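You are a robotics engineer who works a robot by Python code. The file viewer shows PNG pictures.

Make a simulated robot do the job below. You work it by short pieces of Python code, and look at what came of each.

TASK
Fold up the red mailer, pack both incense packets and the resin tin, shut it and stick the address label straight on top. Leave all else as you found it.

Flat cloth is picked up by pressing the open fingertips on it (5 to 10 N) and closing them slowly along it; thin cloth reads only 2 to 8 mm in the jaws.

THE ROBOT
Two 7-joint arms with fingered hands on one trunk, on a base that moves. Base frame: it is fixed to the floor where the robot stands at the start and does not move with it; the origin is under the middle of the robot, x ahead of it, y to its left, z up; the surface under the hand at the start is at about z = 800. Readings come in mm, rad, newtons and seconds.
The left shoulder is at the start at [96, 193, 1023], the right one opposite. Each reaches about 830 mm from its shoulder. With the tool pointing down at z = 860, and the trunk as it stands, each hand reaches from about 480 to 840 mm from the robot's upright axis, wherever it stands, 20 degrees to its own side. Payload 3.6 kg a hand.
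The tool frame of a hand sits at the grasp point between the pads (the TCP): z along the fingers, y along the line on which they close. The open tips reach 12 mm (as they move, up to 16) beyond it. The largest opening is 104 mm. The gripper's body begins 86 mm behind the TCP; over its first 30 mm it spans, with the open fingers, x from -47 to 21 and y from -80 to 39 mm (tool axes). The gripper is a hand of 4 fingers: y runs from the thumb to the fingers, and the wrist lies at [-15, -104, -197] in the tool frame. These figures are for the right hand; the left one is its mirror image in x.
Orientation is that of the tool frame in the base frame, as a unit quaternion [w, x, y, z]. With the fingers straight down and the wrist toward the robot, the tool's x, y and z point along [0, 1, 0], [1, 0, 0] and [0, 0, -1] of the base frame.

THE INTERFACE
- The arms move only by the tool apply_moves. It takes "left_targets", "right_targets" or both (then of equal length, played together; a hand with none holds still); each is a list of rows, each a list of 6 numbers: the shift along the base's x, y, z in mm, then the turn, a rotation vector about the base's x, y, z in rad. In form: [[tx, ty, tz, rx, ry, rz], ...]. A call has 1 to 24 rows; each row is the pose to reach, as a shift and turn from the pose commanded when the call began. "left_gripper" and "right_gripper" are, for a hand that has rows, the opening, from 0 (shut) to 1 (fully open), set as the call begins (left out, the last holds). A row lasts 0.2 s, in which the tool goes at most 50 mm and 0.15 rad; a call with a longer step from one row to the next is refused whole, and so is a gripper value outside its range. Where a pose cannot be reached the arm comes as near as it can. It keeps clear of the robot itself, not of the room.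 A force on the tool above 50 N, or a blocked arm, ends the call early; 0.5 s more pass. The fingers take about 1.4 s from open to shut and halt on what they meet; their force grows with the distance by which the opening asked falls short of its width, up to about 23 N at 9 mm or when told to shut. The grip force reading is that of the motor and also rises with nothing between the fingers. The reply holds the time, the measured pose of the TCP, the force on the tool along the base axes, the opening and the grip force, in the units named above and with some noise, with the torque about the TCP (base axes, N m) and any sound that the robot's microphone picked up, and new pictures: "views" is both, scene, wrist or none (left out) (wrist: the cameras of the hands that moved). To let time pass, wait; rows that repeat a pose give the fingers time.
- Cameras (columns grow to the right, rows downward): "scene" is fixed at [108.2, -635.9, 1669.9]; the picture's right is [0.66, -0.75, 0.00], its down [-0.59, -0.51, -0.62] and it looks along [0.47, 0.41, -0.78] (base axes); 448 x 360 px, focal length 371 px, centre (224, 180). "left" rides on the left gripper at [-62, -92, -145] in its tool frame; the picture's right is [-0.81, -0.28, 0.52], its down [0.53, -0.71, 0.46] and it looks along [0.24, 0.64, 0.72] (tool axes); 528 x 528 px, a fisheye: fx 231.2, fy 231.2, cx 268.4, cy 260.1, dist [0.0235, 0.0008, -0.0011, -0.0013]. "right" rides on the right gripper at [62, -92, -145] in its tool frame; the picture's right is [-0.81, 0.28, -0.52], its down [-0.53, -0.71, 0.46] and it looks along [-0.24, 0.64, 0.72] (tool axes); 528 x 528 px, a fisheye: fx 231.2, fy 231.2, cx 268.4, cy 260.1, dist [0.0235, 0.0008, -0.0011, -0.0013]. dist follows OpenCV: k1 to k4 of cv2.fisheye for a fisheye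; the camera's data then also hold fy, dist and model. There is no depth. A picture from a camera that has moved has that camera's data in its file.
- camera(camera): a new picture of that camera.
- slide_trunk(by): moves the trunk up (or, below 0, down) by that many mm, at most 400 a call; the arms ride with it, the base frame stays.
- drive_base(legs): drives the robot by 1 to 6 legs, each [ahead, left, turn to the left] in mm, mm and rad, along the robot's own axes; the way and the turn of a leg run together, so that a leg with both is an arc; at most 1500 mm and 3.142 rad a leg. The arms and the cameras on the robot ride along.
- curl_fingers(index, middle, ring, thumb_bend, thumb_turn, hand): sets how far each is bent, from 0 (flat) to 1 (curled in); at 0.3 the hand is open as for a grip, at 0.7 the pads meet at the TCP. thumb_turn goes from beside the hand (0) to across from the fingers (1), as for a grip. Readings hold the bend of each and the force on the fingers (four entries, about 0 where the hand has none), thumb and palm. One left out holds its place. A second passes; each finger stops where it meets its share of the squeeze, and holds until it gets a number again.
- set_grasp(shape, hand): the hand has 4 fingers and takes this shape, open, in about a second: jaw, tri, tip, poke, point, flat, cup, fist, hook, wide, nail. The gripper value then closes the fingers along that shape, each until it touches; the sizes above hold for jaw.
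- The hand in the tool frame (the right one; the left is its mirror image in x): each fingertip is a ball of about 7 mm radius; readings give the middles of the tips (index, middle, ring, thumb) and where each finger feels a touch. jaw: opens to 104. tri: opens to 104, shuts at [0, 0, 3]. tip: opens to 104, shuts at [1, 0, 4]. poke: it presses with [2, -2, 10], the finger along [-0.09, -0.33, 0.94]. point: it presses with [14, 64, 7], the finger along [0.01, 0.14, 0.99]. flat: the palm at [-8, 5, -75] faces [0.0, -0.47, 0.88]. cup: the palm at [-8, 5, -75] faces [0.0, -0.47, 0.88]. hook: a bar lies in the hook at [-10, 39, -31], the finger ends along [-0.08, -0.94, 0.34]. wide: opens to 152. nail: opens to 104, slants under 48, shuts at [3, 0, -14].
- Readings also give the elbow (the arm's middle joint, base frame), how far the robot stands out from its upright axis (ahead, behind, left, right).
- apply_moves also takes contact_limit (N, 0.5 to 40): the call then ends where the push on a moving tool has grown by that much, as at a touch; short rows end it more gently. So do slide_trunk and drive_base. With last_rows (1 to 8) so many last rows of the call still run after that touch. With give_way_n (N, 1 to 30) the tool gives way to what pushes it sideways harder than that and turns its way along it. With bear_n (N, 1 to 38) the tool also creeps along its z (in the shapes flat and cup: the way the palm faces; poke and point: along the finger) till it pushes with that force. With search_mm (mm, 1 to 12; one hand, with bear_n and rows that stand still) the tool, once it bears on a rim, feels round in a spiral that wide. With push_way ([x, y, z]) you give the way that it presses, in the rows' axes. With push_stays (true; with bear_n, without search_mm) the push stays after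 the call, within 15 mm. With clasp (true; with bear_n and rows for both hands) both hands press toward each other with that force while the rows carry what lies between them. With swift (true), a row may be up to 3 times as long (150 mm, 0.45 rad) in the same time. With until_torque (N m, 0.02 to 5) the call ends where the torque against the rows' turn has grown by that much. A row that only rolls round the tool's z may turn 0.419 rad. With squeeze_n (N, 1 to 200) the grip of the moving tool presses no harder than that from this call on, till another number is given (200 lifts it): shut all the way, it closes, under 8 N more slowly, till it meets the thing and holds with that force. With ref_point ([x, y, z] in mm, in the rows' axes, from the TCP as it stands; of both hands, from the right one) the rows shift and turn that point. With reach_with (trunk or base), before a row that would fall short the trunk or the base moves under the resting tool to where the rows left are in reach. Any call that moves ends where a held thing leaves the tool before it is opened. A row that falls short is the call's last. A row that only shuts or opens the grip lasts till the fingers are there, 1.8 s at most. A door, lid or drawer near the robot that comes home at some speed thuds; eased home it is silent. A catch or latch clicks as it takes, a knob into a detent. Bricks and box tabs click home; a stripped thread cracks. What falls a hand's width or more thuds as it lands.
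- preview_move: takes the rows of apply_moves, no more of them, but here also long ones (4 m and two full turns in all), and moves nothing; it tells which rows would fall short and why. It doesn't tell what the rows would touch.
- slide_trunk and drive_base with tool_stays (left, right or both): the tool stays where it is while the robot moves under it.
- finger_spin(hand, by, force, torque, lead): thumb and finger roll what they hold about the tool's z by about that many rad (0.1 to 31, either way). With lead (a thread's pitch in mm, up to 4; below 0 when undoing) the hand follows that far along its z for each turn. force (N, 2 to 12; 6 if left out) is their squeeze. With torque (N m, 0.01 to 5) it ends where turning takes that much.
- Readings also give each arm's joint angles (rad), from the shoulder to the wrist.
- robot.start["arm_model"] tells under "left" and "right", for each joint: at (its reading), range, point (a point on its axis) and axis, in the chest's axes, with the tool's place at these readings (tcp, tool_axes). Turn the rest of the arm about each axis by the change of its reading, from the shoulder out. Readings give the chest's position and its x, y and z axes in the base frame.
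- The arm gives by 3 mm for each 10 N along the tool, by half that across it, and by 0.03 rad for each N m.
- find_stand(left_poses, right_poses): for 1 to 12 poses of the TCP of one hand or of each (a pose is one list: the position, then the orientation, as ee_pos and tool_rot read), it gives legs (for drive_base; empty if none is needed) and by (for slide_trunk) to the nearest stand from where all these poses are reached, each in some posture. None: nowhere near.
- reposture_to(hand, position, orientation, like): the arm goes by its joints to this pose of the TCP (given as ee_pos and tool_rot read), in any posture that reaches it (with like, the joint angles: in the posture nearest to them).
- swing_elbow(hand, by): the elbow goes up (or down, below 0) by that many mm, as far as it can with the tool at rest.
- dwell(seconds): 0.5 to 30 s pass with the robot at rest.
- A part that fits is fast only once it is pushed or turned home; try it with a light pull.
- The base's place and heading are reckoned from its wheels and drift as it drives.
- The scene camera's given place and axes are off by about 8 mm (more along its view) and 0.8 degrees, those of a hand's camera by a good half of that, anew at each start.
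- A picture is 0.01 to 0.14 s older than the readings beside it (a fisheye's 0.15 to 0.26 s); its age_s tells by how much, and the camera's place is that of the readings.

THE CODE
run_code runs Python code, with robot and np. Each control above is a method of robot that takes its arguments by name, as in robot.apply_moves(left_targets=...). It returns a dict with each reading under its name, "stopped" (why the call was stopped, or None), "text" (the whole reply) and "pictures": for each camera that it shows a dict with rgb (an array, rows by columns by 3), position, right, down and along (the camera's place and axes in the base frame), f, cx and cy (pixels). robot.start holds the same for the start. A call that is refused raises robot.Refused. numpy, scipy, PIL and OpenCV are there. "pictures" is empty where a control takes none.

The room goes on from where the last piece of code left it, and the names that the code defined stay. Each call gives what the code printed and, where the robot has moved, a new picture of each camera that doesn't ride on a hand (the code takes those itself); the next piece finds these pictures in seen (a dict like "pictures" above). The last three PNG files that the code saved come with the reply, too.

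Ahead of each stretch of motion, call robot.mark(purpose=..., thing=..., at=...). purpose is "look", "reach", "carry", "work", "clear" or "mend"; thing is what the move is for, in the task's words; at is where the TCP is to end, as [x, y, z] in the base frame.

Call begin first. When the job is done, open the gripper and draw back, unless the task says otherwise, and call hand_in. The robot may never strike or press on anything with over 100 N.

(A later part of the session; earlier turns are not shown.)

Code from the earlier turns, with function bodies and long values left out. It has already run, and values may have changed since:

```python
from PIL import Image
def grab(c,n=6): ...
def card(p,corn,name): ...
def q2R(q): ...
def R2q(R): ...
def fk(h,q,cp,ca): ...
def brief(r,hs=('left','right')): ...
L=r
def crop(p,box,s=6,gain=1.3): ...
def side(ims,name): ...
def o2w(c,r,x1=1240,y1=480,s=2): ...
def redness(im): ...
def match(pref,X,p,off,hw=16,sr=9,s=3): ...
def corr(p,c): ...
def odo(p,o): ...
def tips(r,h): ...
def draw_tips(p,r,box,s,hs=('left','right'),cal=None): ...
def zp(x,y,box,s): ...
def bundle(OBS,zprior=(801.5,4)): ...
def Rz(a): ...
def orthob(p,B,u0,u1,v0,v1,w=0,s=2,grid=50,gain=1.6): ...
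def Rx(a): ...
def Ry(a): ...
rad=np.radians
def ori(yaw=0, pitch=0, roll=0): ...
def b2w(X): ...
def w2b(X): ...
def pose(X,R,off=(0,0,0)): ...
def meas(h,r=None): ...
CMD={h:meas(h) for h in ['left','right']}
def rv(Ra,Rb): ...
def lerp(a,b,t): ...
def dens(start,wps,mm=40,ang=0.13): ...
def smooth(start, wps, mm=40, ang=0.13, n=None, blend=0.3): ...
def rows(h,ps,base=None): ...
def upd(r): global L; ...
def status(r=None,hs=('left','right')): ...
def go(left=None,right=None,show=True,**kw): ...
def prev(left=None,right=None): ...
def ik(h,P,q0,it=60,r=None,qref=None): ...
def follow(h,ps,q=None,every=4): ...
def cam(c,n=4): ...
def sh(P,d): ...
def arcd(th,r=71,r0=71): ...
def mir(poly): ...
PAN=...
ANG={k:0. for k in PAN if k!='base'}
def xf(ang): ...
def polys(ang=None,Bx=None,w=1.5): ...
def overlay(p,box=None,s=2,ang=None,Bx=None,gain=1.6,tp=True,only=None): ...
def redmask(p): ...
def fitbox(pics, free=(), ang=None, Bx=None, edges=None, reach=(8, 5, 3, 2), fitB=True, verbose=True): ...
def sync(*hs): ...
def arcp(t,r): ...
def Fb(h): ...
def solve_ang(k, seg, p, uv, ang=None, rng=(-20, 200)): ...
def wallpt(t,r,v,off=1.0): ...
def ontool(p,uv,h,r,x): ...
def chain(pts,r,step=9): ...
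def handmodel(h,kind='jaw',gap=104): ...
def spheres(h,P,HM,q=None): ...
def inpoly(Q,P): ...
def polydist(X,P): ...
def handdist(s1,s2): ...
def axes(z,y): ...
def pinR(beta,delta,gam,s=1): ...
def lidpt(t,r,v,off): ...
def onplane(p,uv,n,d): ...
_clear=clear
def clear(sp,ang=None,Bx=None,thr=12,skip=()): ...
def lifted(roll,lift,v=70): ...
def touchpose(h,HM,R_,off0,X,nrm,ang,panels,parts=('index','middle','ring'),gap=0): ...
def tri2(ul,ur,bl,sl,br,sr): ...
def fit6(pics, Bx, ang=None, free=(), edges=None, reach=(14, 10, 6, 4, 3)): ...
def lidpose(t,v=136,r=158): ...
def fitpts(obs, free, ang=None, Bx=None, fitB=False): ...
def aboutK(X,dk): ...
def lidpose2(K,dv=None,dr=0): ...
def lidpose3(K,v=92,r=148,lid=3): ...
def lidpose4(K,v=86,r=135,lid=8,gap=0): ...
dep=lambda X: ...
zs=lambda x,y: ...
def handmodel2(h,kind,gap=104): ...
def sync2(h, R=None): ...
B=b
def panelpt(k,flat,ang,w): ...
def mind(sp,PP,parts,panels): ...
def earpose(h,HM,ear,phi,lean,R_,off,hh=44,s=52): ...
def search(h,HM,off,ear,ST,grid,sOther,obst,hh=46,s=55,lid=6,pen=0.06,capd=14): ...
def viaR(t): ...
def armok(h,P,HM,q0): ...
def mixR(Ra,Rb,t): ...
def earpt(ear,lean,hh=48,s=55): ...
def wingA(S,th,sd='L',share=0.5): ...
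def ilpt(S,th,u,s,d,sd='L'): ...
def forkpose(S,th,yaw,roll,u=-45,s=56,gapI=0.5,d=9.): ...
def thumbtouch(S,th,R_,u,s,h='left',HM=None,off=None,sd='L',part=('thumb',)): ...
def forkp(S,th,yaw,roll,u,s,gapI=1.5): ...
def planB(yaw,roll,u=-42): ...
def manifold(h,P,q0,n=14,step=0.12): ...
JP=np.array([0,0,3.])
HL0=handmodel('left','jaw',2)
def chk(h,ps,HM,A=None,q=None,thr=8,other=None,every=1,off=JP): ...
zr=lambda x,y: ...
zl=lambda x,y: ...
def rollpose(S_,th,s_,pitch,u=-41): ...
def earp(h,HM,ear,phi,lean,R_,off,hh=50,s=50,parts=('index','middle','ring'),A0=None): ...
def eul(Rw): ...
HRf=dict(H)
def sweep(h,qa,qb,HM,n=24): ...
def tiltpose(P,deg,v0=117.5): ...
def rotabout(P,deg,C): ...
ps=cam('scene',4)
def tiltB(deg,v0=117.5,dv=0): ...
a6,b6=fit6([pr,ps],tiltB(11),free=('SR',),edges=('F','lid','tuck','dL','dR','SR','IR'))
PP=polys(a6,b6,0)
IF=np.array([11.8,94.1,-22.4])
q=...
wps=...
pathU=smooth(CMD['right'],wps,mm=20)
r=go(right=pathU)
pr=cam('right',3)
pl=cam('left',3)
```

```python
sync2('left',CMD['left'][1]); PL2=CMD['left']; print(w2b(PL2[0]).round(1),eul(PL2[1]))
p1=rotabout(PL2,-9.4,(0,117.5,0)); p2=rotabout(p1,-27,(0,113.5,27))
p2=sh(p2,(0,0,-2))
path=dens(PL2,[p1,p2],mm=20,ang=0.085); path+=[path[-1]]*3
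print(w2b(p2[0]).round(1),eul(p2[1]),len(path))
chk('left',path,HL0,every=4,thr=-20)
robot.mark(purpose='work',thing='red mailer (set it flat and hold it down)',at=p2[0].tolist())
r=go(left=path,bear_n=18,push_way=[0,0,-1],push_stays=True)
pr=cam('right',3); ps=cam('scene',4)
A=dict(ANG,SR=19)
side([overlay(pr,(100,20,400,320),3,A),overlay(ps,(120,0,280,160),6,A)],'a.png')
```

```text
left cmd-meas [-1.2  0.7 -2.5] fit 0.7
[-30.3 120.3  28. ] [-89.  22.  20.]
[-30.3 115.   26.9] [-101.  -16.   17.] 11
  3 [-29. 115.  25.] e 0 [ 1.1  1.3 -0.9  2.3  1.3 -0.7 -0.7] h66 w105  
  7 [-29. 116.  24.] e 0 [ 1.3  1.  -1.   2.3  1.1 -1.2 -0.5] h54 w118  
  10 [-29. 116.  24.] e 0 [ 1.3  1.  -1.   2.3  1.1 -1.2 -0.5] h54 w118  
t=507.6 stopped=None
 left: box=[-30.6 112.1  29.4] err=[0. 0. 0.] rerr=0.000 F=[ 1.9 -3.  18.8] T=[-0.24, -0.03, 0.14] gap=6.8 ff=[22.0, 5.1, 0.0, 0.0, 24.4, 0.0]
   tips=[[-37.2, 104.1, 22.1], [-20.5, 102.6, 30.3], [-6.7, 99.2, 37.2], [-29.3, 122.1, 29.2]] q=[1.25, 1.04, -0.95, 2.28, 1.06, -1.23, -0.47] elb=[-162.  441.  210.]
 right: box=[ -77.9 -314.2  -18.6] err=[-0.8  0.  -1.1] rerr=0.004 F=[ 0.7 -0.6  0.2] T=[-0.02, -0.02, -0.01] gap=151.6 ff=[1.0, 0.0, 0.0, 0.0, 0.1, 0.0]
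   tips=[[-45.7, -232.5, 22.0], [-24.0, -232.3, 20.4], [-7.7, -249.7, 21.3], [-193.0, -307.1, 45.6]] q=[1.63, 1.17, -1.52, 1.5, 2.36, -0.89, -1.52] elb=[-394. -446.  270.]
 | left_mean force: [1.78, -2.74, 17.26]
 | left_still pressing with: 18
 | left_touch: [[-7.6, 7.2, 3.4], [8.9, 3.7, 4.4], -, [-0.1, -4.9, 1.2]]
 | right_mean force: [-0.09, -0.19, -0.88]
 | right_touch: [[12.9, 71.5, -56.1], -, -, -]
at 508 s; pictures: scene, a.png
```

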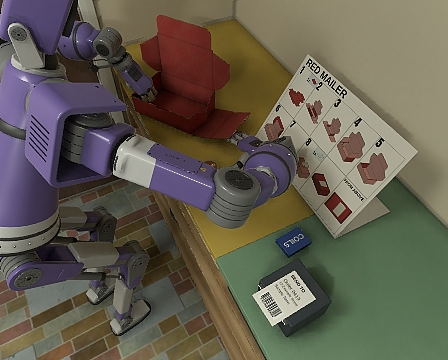

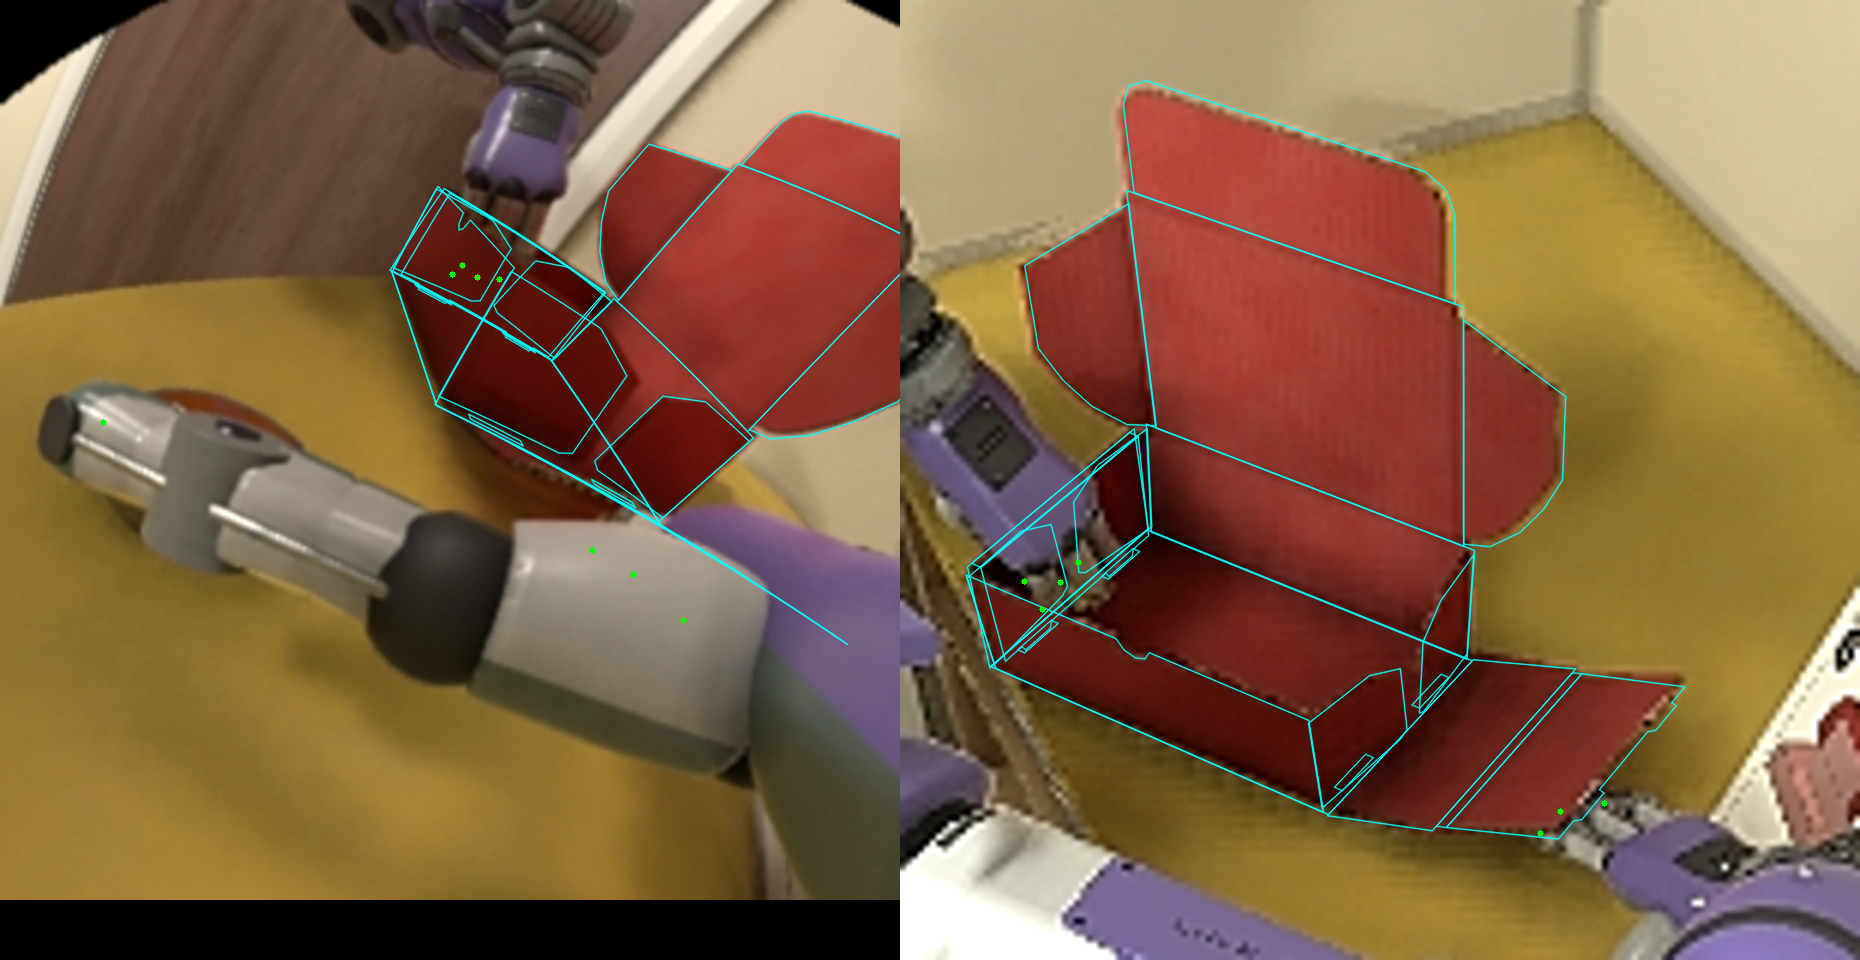

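```python
seq=[(38,8,55,64,11),(46,12,54,65,10),(54,16,53,66,9),(62,20,52,67,8),(70,24,50,68,7),(78,28,48,69,6),(84,32,47,70,5)]
wps=[pose((-45,-231,38),ori(63,12,0),IF),pose((-44,-230,58),ori(63,12,0),IF)]; As=[wingA(25,2,'R'),wingA(32,5,'R')]
for S_,th,s_,hd,pt in seq:
    X,A=ilpt(S_,th,-43,s_,8.5,'R'); wps.append(pose(X,ori(hd,pt,0),IF)); As.append(A)
chk('right',wps,HRf,A=As,off=IF,thr=6)
robot.mark(purpose='work',thing='right side wall of the red mailer',at=wps[-1][0].tolist())
r=go(right=dens(CMD['right'],wps,mm=14)+[wps[-1]]*2)
pr=cam('right',3); ps=cam('scene',4); pl=cam('left',3)
A=As[-1]
side([overlay(pr,(130,60,430,360),2.6,A),overlay(ps,(120,0,280,160),4.5,A),overlay(pl,(150,80,330,300),2.6,A)],'a.png')
```

```text
0 [ -45. -231.   38.] e 0 [ 1.7  1.2 -1.5  1.5  2.3 -0.9 -1.5]  index-IR:5 
  1 [ -44. -230.   58.] e 0 [ 1.7  1.2 -1.5  1.5  2.3 -0.9 -1.4]   
  2 [ -43. -222.   83.] e 0 [ 1.8  1.2 -1.5  1.6  2.3 -1.  -1.3]  index-IR:-1 middle-IR:1 
  3 [ -43. -206.   99.] e 0 [ 1.8  1.2 -1.5  1.7  2.2 -1.  -1.3]  index-IR:-1 middle-IR:0 
  4 [ -43. -188.  112.] e 0 [ 1.9  1.2 -1.5  1.7  2.2 -1.  -1.2]  index-IR:-1 middle-IR:-1 
  5 [ -43. -168.  121.] e 0 [ 1.9  1.2 -1.5  1.8  2.1 -1.  -1.1]  index-IR:-1 middle-IR:-2 
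  6 [ -43. -147.  125.] e 0 [ 1.9  1.1 -1.5  1.8  2.1 -1.  -1. ]  index-IR:-1 middle-IR:-3 
  7 [ -43. -126.  126.] e 0 [ 1.9  1.1 -1.5  1.8  2.1 -1.  -0.9]  index-IR:-1 middle-IR:-4 
  8 [ -43. -110.  125.] e 0 [ 2.   1.1 -1.6  1.9  2.  -0.9 -0.9]  index-IR:-1 middle-IR:-5 
t=512.0 stopped=None
 left: box=[-30.3 111.9  28.8] err=[ 0.3 -0.3 -0.6] rerr=0.003 F=[ 0.6 -4.2 16.7] T=[-0.15, -0.02, 0.09] gap=6.7 ff=[20.7, 4.4, 0.1, 0.1, 21.4, 0.0]
   tips=[[-37.0, 103.9, 21.5], [-20.2, 102.4, 29.7], [-6.4, 98.9, 36.5], [-28.2, 122.1, 28.6]] q=[1.25, 1.04, -0.95, 2.28, 1.06, -1.24, -0.47] elb=[-164.  441.  212.]
 right: box=[ -64.5 -200.8   94.9] err=[-1.2 -0.7  0.7] rerr=0.003 F=[ 0.5  0.2 -0.3] T=[0.0, 0.0, 0.04] gap=150.2 ff=[0.1, 0.0, 0.1, 0.0, 0.0, 0.0]
   tips=[[-43.0, -112.0, 123.2], [-19.2, -108.4, 121.0], [-1.7, -124.2, 124.0], [-176.9, -200.8, 164.1]] q=[1.96, 1.07, -1.56, 1.86, 2.03, -0.95, -0.9] elb=[-351. -444.  311.]
 | left_mean force: [1.19, -3.5, 16.98]
 | left_still pressing with: 18
 | left_touch: [[-6.9, 6.5, 4.2], [9.5, 2.8, 3.0], -, [0.1, -5.3, 1.4]]
 | right_mean force: [0.24, 0.09, -0.16]
at 512 s; pictures: scene, a.png
```

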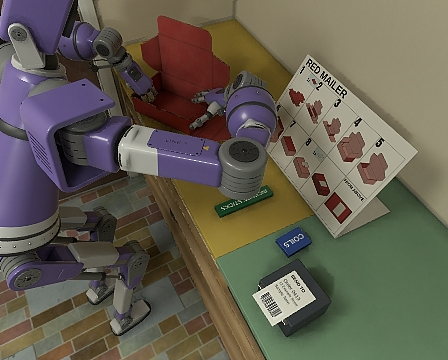

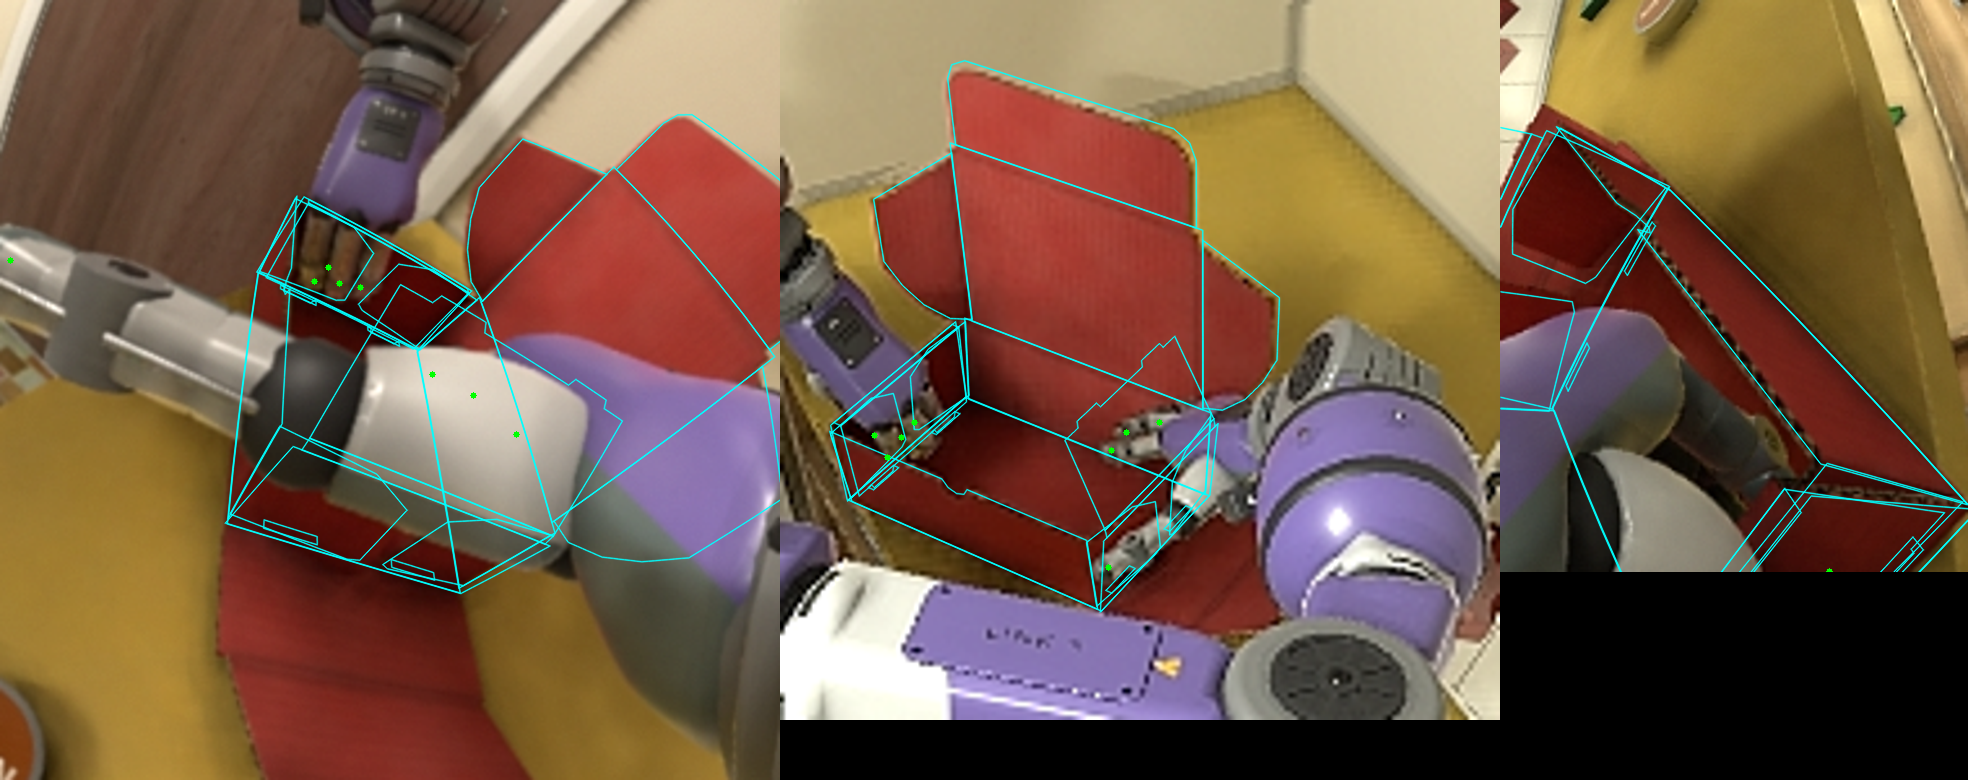

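```python
pr=cam('right',5); ps=cam('scene',6)
best=None
for S0 in (12,22,32):
    a,b=fitbox([pr,ps],free=('SR','PR','IR'),ang=dict(ANG,SR=S0,PR=5,IR=5),edges=('F','lid','tuck','dL','dR','SR','IR'),reach=(14,8,5,3,2))
side([overlay(pr,None,2.2,a,b),overlay(ps,(120,0,280,160),5,a,b)],'a.png')
```

```text
n [100, 106] med 0.15 B [744.7159 156.8658 800.       0.1968] {'SR': np.float64(7.0), 'PR': np.float64(15.2), 'IR': np.float64(7.0)}
n [100, 106] med 0.16 B [744.6843 156.904  800.       0.1969] {'SR': np.float64(7.0), 'PR': np.float64(16.1), 'IR': np.float64(6.1)}
n [67, 107] med 0.19 B [744.6887 157.3499 800.       0.1959] {'SR': np.float64(6.8), 'PR': np.float64(159.4), 'IR': np.float64(-123.4)}
at 512 s; pictures: a.png
```

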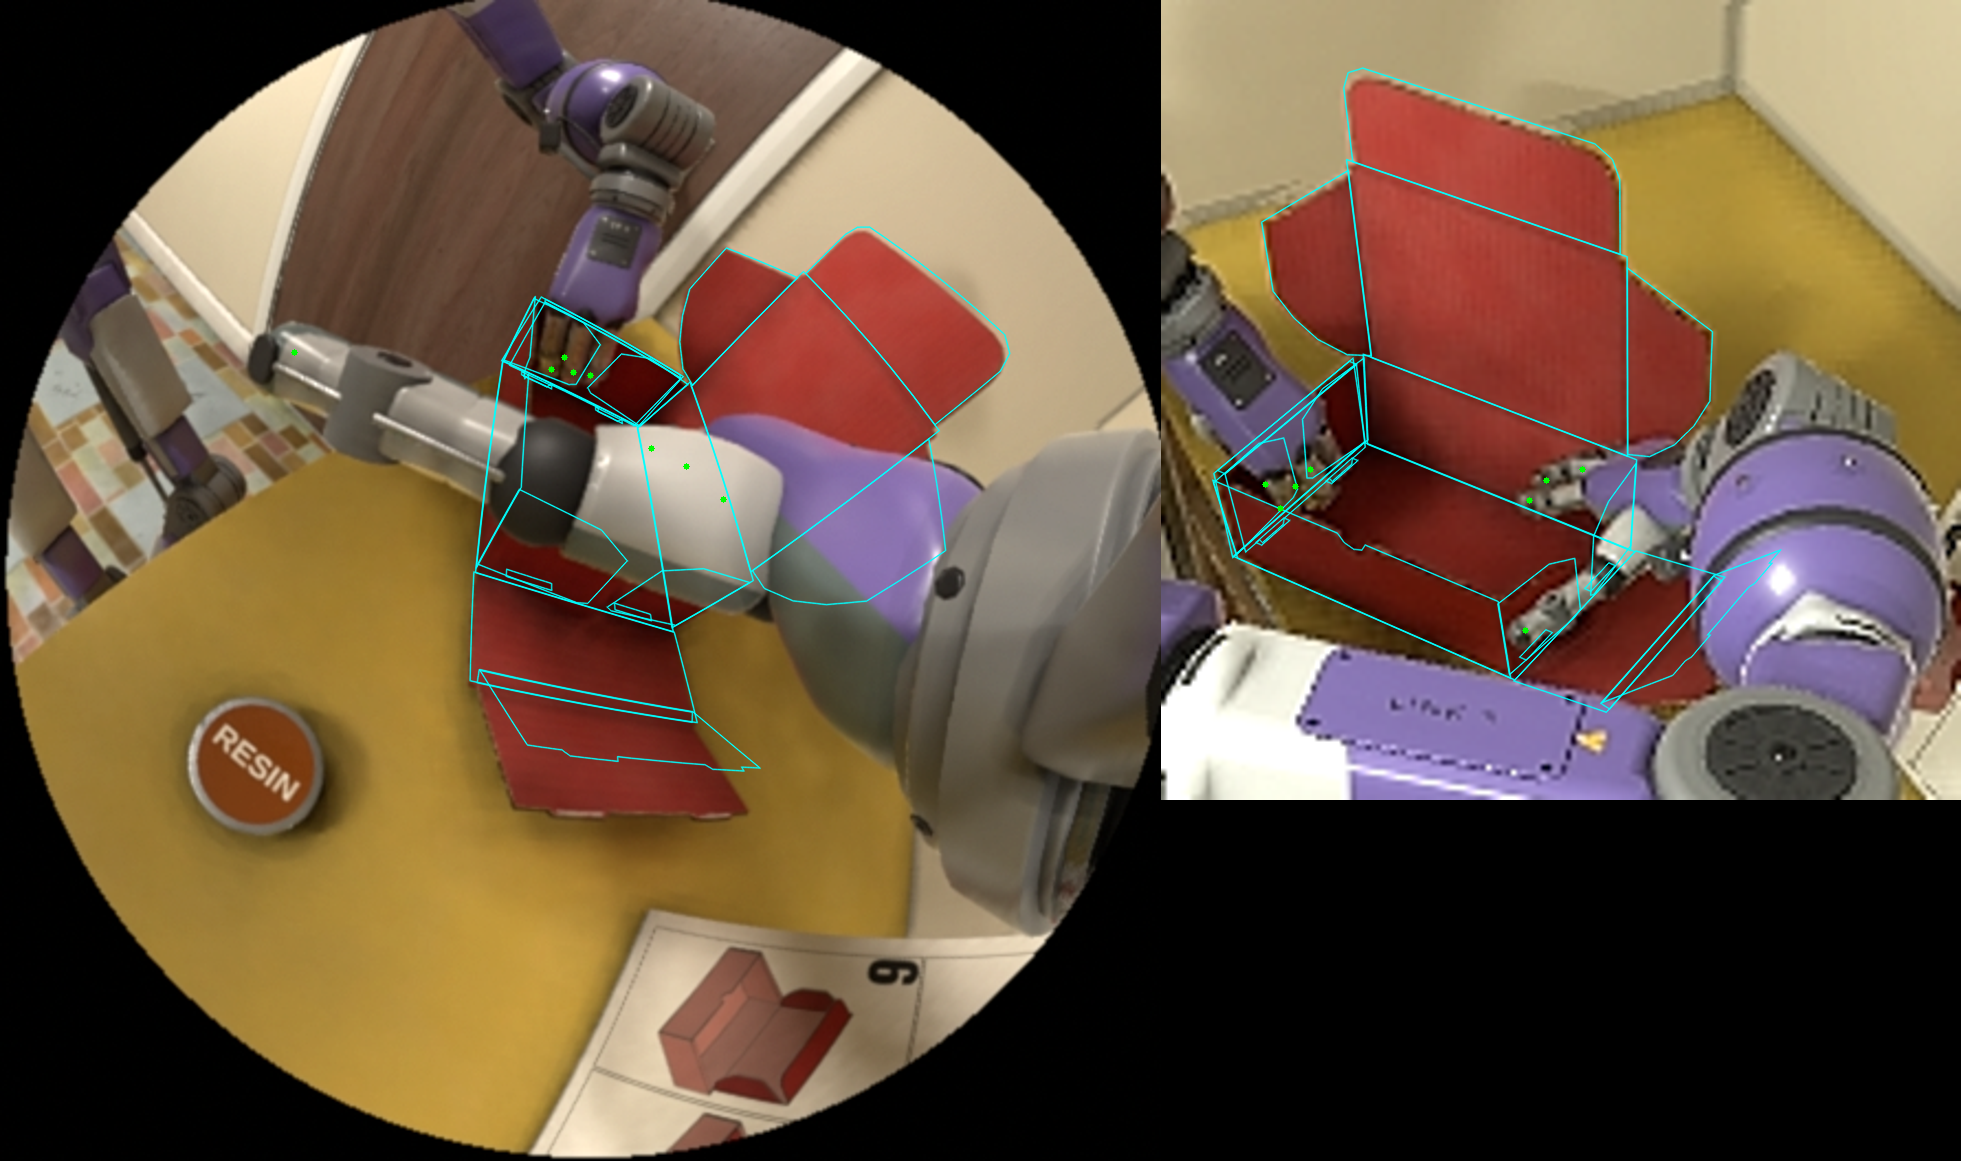

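```python
a,b=fitbox([pr,ps],free=('SR','IR'),ang=dict(ANG,SR=7,PR=11,IR=11),edges=('F','lid','tuck','dL','dR','SR','IR'),reach=(6,4,3,2))
B[:]=b; ANG.update(a)
print([w2b(x).round(0).tolist() for x in polys(ANG,None,0)['IR'][[0,1,3,10,11]]])
HL30=handmodel('left','jaw',30)
sync2('left',CMD['left'][1]); m=meas('left'); Rl=Rz(-B[3])@CMD['left'][1]; X0=w2b(m[0]+m[1]@np.array(JP)); print(X0.round(1),eul(m[1]))
RP=ori(-50,1,0)
wl=[pose(X0+(0,0,1),Rl,JP),pose(X0+(0,0,2),mixR(Rl,ori(-95,-8,15),0.5),JP),pose(X0+(0,0,4),ori(-95,-8,15),JP),pose((-28,113,50),ori(-92,-4,12),JP),pose((-26,113,78),ori(-88,-2,8),JP),pose((-22,105,100),ori(-80,0,5),JP),pose((-18,80,100),ori(-68,1,2),JP),pose((-13,52,80),ori(-57,1,0),JP),pose((-10,42,45),RP,JP),pose((-10,42,16),RP,JP)]
pathL=dens(CMD['left'],wl,mm=30,ang=0.12)
chk('left',pathL,HL30,thr=5)
RU=ori(63,17,2)
wr=[pose((-55,-200,130),ori(66,8,0),IF),pose((-72,-272,110),ori(60,12,0),IF),pose((-80,-288,55),ori(60,14,1),IF),pose((-74,-276,22),ori(61,16,2),IF),pose((-64,-256,14),RU,IF)]
pathR=smooth(CMD['right'],wr,n=len(pathL))
HRf['thumb']=np.array(chain([(40,-25,-90),(106,-32,-72)],9),float)
chk('right',pathR,HRf,thr=10,off=IF)
print(max(np.linalg.norm(a_[0]-b_[0]) for a_,b_ in zip([CMD['right']]+pathR,pathR)))
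```

```text
n [100, 106] med 0.15 B [744.6738 156.9027 800.       0.1966] {'SR': np.float64(7.3), 'IR': np.float64(11.0)}
[[72.0, -194.0, 11.0], [68.0, -254.0, 45.0], [51.0, -258.0, 47.0], [-68.0, -254.0, 45.0], [-72.0, -194.0, 11.0]]
left cmd-meas [-0.6  3.2 -8.6] fit 0.3
[-27.2 111.7  26. ] [-101.  -15.   17.]
  0 [-27. 112.  27.] e 0 [ 1.2  1.  -0.9  2.3  1.1 -1.2 -0.5] h56 w119  
  1 [-27. 112.  28.] e 0 [ 1.2  1.1 -0.9  2.3  1.1 -1.2 -0.5] h54 w117  
  2 [-27. 112.  30.] e 0 [ 1.2  1.1 -0.9  2.3  1.2 -1.1 -0.5] h54 w114  
  3 [-28. 113.  50.] e 0 [ 1.2  1.1 -0.8  2.3  1.3 -1.1 -0.5] h52 w109  
  4 [-26. 113.  78.] e 0 [ 1.3  1.2 -0.8  2.2  1.4 -1.1 -0.4] h50 w106  
  5 [-24. 109.  89.] e 0 [ 1.3  1.1 -0.8  2.2  1.4 -1.1 -0.3] h49 w106  
  6 [-22. 105. 100.] e 0 [ 1.3  1.1 -0.8  2.3  1.4 -1.1 -0.2] h48 w106  
  7 [-20.  93. 100.] e 0 [ 1.3  1.1 -0.8  2.3  1.3 -1.2 -0.1] h48 w110  
  8 [-18.  80. 100.] e 0 [ 1.3  1.1 -0.8  2.3  1.2 -1.2  0.1] h49 w114  
  9 [-16.  66.  90.] e 0 [ 1.3  1.  -0.8  2.3  1.1 -1.2  0.2] h56 w121  
  10 [-13.  52.  80.] e 0 [ 1.3  0.9 -0.8  2.3  1.  -1.2  0.4] h66 w130  
  11 [-11.  47.  62.] e 0 [ 1.3  0.9 -0.9  2.3  0.9 -1.2  0.5] h73 w135  
  12 [-10.  42.  45.] e 0 [ 1.2  0.9 -0.9  2.3  0.8 -1.2  0.5] h82 w142  
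  13 [-10.  42.  16.] e 0 [ 1.2  0.9 -0.9  2.2  0.7 -1.2  0.5] h89 w146  
  0 [ -44. -131.  126.] e 0 [ 2.   1.1 -1.6  1.9  2.1 -1.  -0.9]   
  1 [ -47. -151.  127.] e 0 [ 1.9  1.2 -1.5  1.8  2.1 -1.  -1. ]   
  2 [ -51. -171.  128.] e 0 [ 1.9  1.2 -1.5  1.8  2.1 -1.  -1.1]   
  3 [ -54. -192.  128.] e 0 [ 1.9  1.2 -1.5  1.8  2.2 -1.  -1.1]   
  4 [ -58. -212.  125.] e 0 [ 1.9  1.3 -1.5  1.7  2.2 -1.  -1.2]   
  5 [ -62. -231.  121.] e 0 [ 1.9  1.3 -1.5  1.7  2.3 -1.  -1.3]   
  6 [ -67. -250.  115.] e 0 [ 1.8  1.3 -1.5  1.7  2.3 -1.  -1.3]   
  7 [ -71. -266.  105.] e 0 [ 1.8  1.4 -1.5  1.6  2.4 -1.  -1.4]   
  8 [ -75. -278.   90.] e 0 [ 1.8  1.4 -1.5  1.6  2.4 -1.  -1.5]   
  9 [ -77. -283.   72.] e 0 [ 1.7  1.3 -1.5  1.5  2.5 -1.  -1.6]   
  10 [ -78. -285.   53.] e 0 [ 1.7  1.3 -1.5  1.5  2.5 -1.  -1.6]   
  11 [ -76. -281.   36.] e 0 [ 1.6  1.3 -1.6  1.4  2.5 -1.  -1.7]   
  12 [ -72. -271.   21.] e 0 [ 1.6  1.2 -1.6  1.4  2.6 -1.  -1.7]   
  13 [ -64. -256.   14.] e 0 [ 1.6  1.2 -1.6  1.4  2.6 -1.  -1.7]  index-table:6 middle-table:3 ring-table:3 
20.047286796651065
at 512 s; pictures: scene
```

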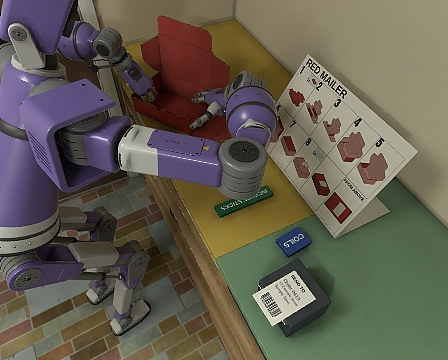

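```python
robot.mark(purpose='mend',thing='right wing of the red mailer (slipped off the fingers)',at=pathR[-1][0].tolist())
r=go(left=pathL,right=pathR,left_gripper=0.3)
if not r['stopped']:
    robot.mark(purpose='work',thing='red mailer (hold its floor down)',at=pose((-10,42,10),RP,JP)[0].tolist())
    Pp=pose((-10,42,9),RP,JP)
    r=go(left=[Pp]*4,bear_n=17,push_way=[0,0,-1],push_stays=True)
ps=cam('scene',5); pl=cam('left',3); pr=cam('right',3)
side([overlay(ps,(120,0,280,160),6),overlay(pl,None,1.8)],'a.png')
```

```text
t=515.5 stopped=None
 left: box=[-7.1 43.9 19.7] err=[2.9 1.9 0.7] rerr=0.022 F=[0.3 0.1 1.3] T=[0.01, 0.02, -0.01] gap=31.1 ff=[0.1, 0.0, 0.0, 0.0, 0.0, 0.0]
   tips=[[3.7, 23.3, 15.4], [16.0, 32.2, 14.8], [29.4, 44.0, 19.6], [-22.1, 62.7, 16.3]] q=[1.18, 0.87, -0.92, 2.19, 0.78, -1.19, 0.48] elb=[-151.  409.  172.]
 right: box=[ -92.2 -336.2  -35.5] err=[ 0.7 -1.2 -0.2] rerr=0.003 F=[-0.3 -0.1  0.7] T=[0.01, -0.02, 0.01] gap=150.0 ff=[0.0, 0.0, 0.0, 0.0, 0.0, 0.0]
   tips=[[-63.4, -258.1, 9.5], [-38.1, -257.4, 10.9], [-22.7, -275.6, 11.2], [-208.0, -335.6, 27.8]] q=[1.56, 1.17, -1.52, 1.35, 2.56, -0.99, -1.74] elb=[-398. -445.  262.]
t=516.8 stopped=None
 left: box=[-6.9 42.  14.8] err=[0. 0. 0.] rerr=0.000 F=[-1.8  1.1 17.8] T=[0.16, 0.27, -0.06] gap=32.1 ff=[0.0, 3.4, 0.0, 0.0, 14.5, 0.0]
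   tips=[[1.1, 22.1, 12.0], [14.3, 33.1, 10.3], [29.6, 42.0, 14.9], [-22.1, 60.3, 12.0]] q=[1.17, 0.86, -0.92, 2.18, 0.76, -1.18, 0.48] elb=[-153.  406.  168.]
 right: box=[ -92.1 -335.5  -34.9] err=[ 0.8 -0.6  0.4] rerr=0.003 F=[-0.2 -0.8  1. ] T=[0.01, -0.03, -0.02] gap=150.5 ff=[0.0, 0.1, 0.0, 0.1, 0.0, 0.1]
   tips=[[-62.5, -257.4, 12.8], [-38.0, -256.6, 11.4], [-22.6, -274.8, 11.8], [-208.0, -334.7, 28.3]] q=[1.56, 1.17, -1.52, 1.35, 2.56, -0.99, -1.74] elb=[-398. -445.  262.]
 | left_mean force: [-1.4, 0.97, 19.12]
 | left_still pressing with: 17
 | left_touch: [-, [7.9, 19.2, 10.7], -, [-4.6, -27.1, 11.9]]
 | right_mean force: [-0.03, 0.12, 0.01]
at 517 s; pictures: scene, a.png
```

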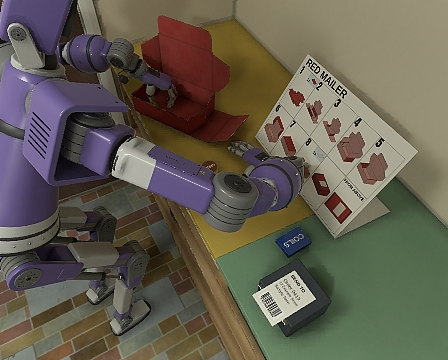

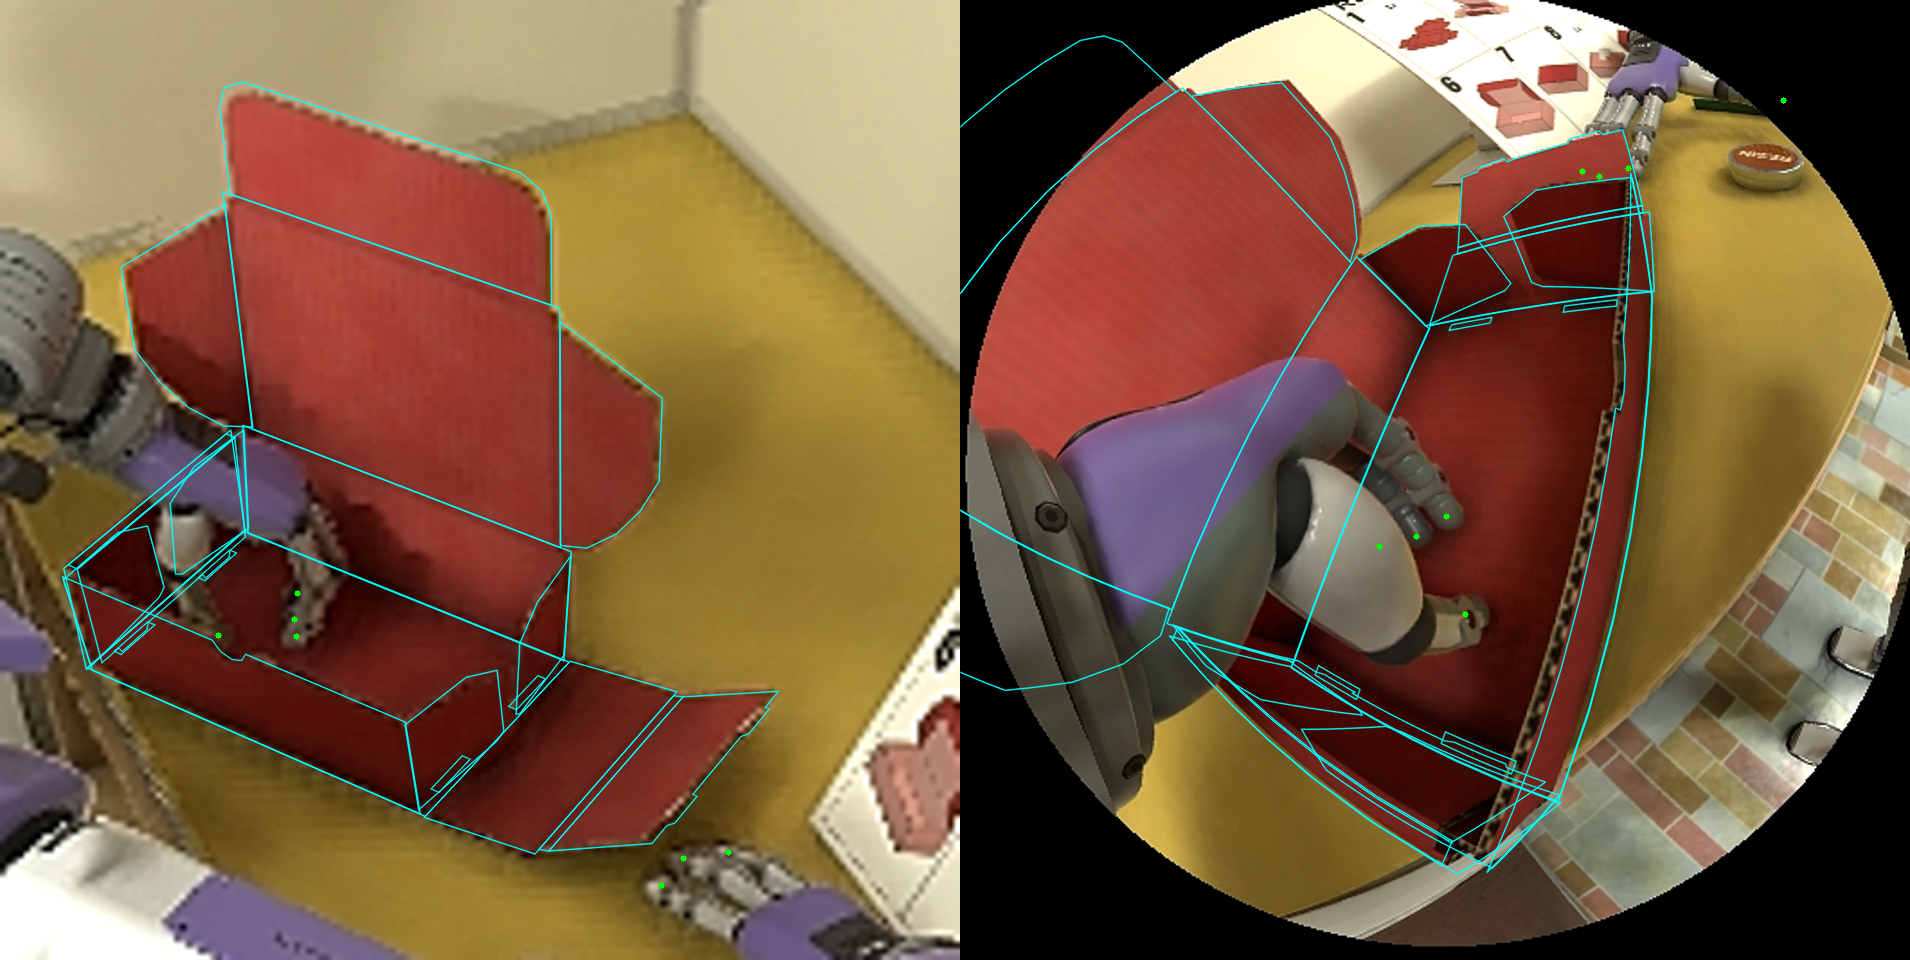

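```python
wps=[pose((-53,-234,14.5),ori(63,17,1),IF),pose((-44,-215,14.5),ori(63,17,1),IF)]; As=[dict(ANG),dict(ANG)]
for S_,th,s_,hd,pt in [(14,22,19,63,17),(22,22,18,63,16),(30,23,18,63,15),(38,24,17,64,14),(46,25,17,64,13),(52,26,16,65,12)]:
    X,A=ilpt(S_,th,-43,s_,8.5,'R'); wps.append(pose(X,ori(hd,pt,1),IF)); As.append(A)
chk('right',wps,HRf,A=As,off=IF,thr=6)
robot.mark(purpose='work',thing='right side wall of the red mailer',at=wps[-1][0].tolist())
r=go(right=dens(CMD['right'],wps,mm=14)+[wps[-1]]*2)
ps=cam('scene',4); pl=cam('left',3)
A=As[-1]
side([overlay(ps,(150,40,290,160),6.5,A),overlay(pl,(230,10,430,200),4.5,A)],'a.png')
```

```text
0 [ -53. -234.   14.] e 0 [ 1.6  1.2 -1.5  1.4  2.5 -0.9 -1.7]  middle-table:4 ring-table:4 
  1 [ -44. -215.   14.] e 0 [ 1.6  1.1 -1.5  1.5  2.5 -0.9 -1.7]  index-IR:-1 middle-table:4 middle-IR:1 ring-table:4 
  2 [ -43. -212.   26.] e 0 [ 1.6  1.1 -1.5  1.5  2.5 -0.9 -1.6]  index-IR:-1 middle-IR:1 
  3 [ -43. -207.   38.] e 0 [ 1.7  1.2 -1.6  1.5  2.4 -0.8 -1.5]  index-IR:-1 middle-IR:1 
  4 [ -43. -201.   51.] e 0 [ 1.7  1.2 -1.6  1.6  2.4 -0.8 -1.5]  index-IR:-1 middle-IR:1 
  5 [ -43. -193.   61.] e 0 [ 1.7  1.2 -1.6  1.6  2.4 -0.8 -1.4]  index-IR:-1 middle-IR:0 
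  6 [ -43. -183.   71.] e 0 [ 1.8  1.2 -1.6  1.7  2.3 -0.8 -1.3]  index-IR:-1 middle-IR:0 
  7 [ -43. -175.   77.] e 0 [ 1.8  1.2 -1.6  1.7  2.3 -0.8 -1.3]  index-IR:-1 middle-IR:-1 
t=520.5 stopped=None
 left: box=[-7.2 42.1 14.6] err=[-0.3  0.2 -0.2] rerr=0.004 F=[-1.3  2.  16.1] T=[0.24, 0.37, -0.03] gap=32.8 ff=[0.6, 0.2, 0.0, 0.1, 15.3, 0.0]
   tips=[[0.9, 22.3, 11.7], [15.8, 31.9, 11.6], [29.3, 42.2, 14.6], [-21.0, 59.9, 13.1]] q=[1.18, 0.87, -0.92, 2.18, 0.76, -1.18, 0.48] elb=[-157.  403.  169.]
 right: box=[ -70.3 -260.1   34.5] err=[-0.4 -1.3 -1.1] rerr=0.005 F=[-0.3 -2.9  0. ] T=[0.09, -0.02, -0.08] gap=149.8 ff=[0.1, 2.4, 0.0, 0.1, 0.0, 0.0]
   tips=[[-43.0, -178.6, 73.1], [-19.9, -174.9, 72.2], [-2.1, -193.4, 74.2], [-184.9, -257.5, 100.0]] q=[1.84, 1.18, -1.64, 1.71, 2.29, -0.84, -1.29] elb=[-386. -450.  294.]
 | left_mean force: [-1.87, 2.4, 16.4]
 | left_still pressing with: 17
 | left_touch: [[-10.1, 20.1, 11.3], -, -, [-4.2, -26.4, 11.4]]
 | right_mean force: [1.11, -2.31, -0.03]
 | right_touch: [-, [-4.7, 111.3, -15.6], -, -]
at 520 s; pictures: scene, a.png
```

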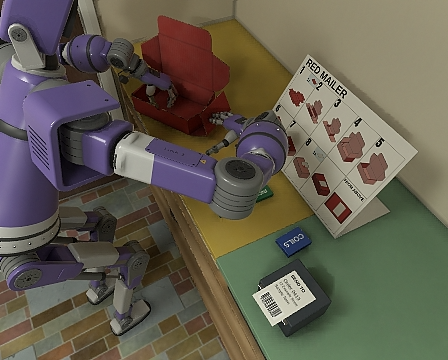

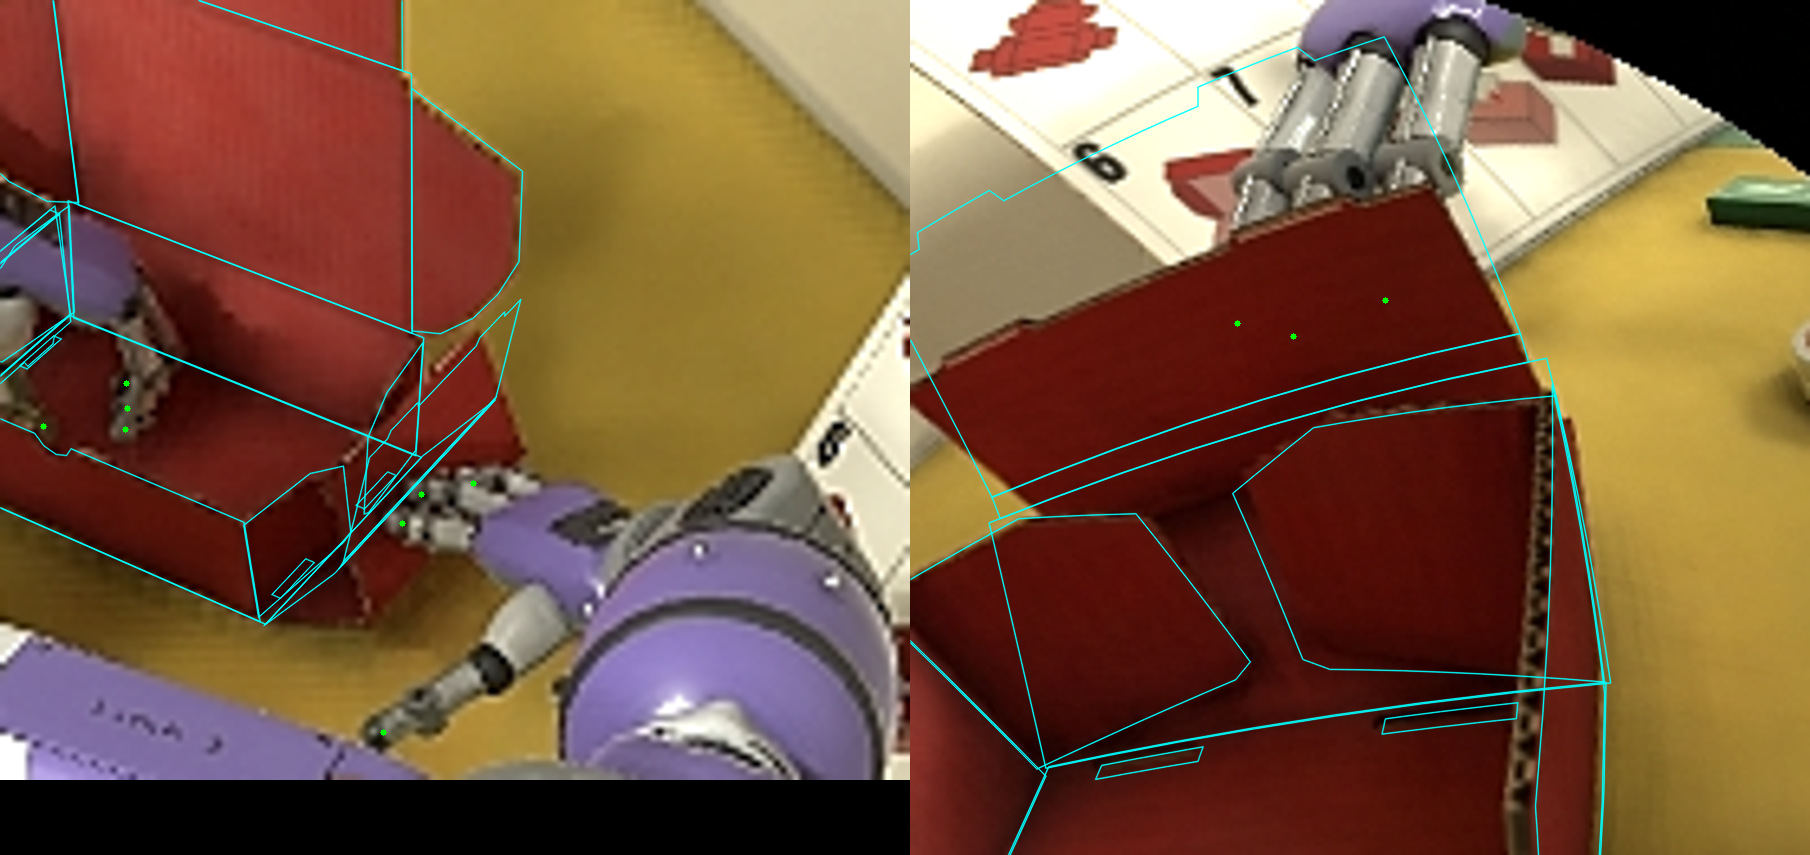

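```python
pl=cam('left',10); pr=cam('right',10); ps=cam('scene',10)
print(PAN['eFR'],PAN['eKR'],PAN['SR'])
def gam(p,box,s,g=0.55,k=1.0):
    im=np.array(crop(p,box,s,1.0)).astype(float)/255
    return Image.fromarray((np.clip((im*k)**g,0,1)*255).astype(np.uint8))
def redch(p,box,s,lo=20,hi=130):
    im=np.array(crop(p,box,s,1.0)).astype(float)[...,0]
    return Image.fromarray((np.clip((im-lo)/(hi-lo),0,1)*255).astype(np.uint8)).convert('RGB')
side([redch(pl,(200,40,400,200),5,15,100),gam(pr,(150,130,350,330),4.5)],'a.png')
side([gam(ps,(190,80,250,145),14)],'b.png')
```

```text
('F', ((0, -113), (-1, 0)), [(-143.5, -113), (-140.5, -160), (-127.5, -183), (-81, -183), (-78, -177), (-78, -113)]) ('K', ((0, -113), (-1, 0)), [(143.5, -113), (140.5, -160), (127.5, -183), (81, -183), (78, -177), (78, -113)]) ('base', ((0, -116.5), (-1, 0)), [(75.5, -116.5), (75.5, -188), (-75.5, -188), (-75.5, -116.5)])
at 520 s; pictures: a.png, b.png
```

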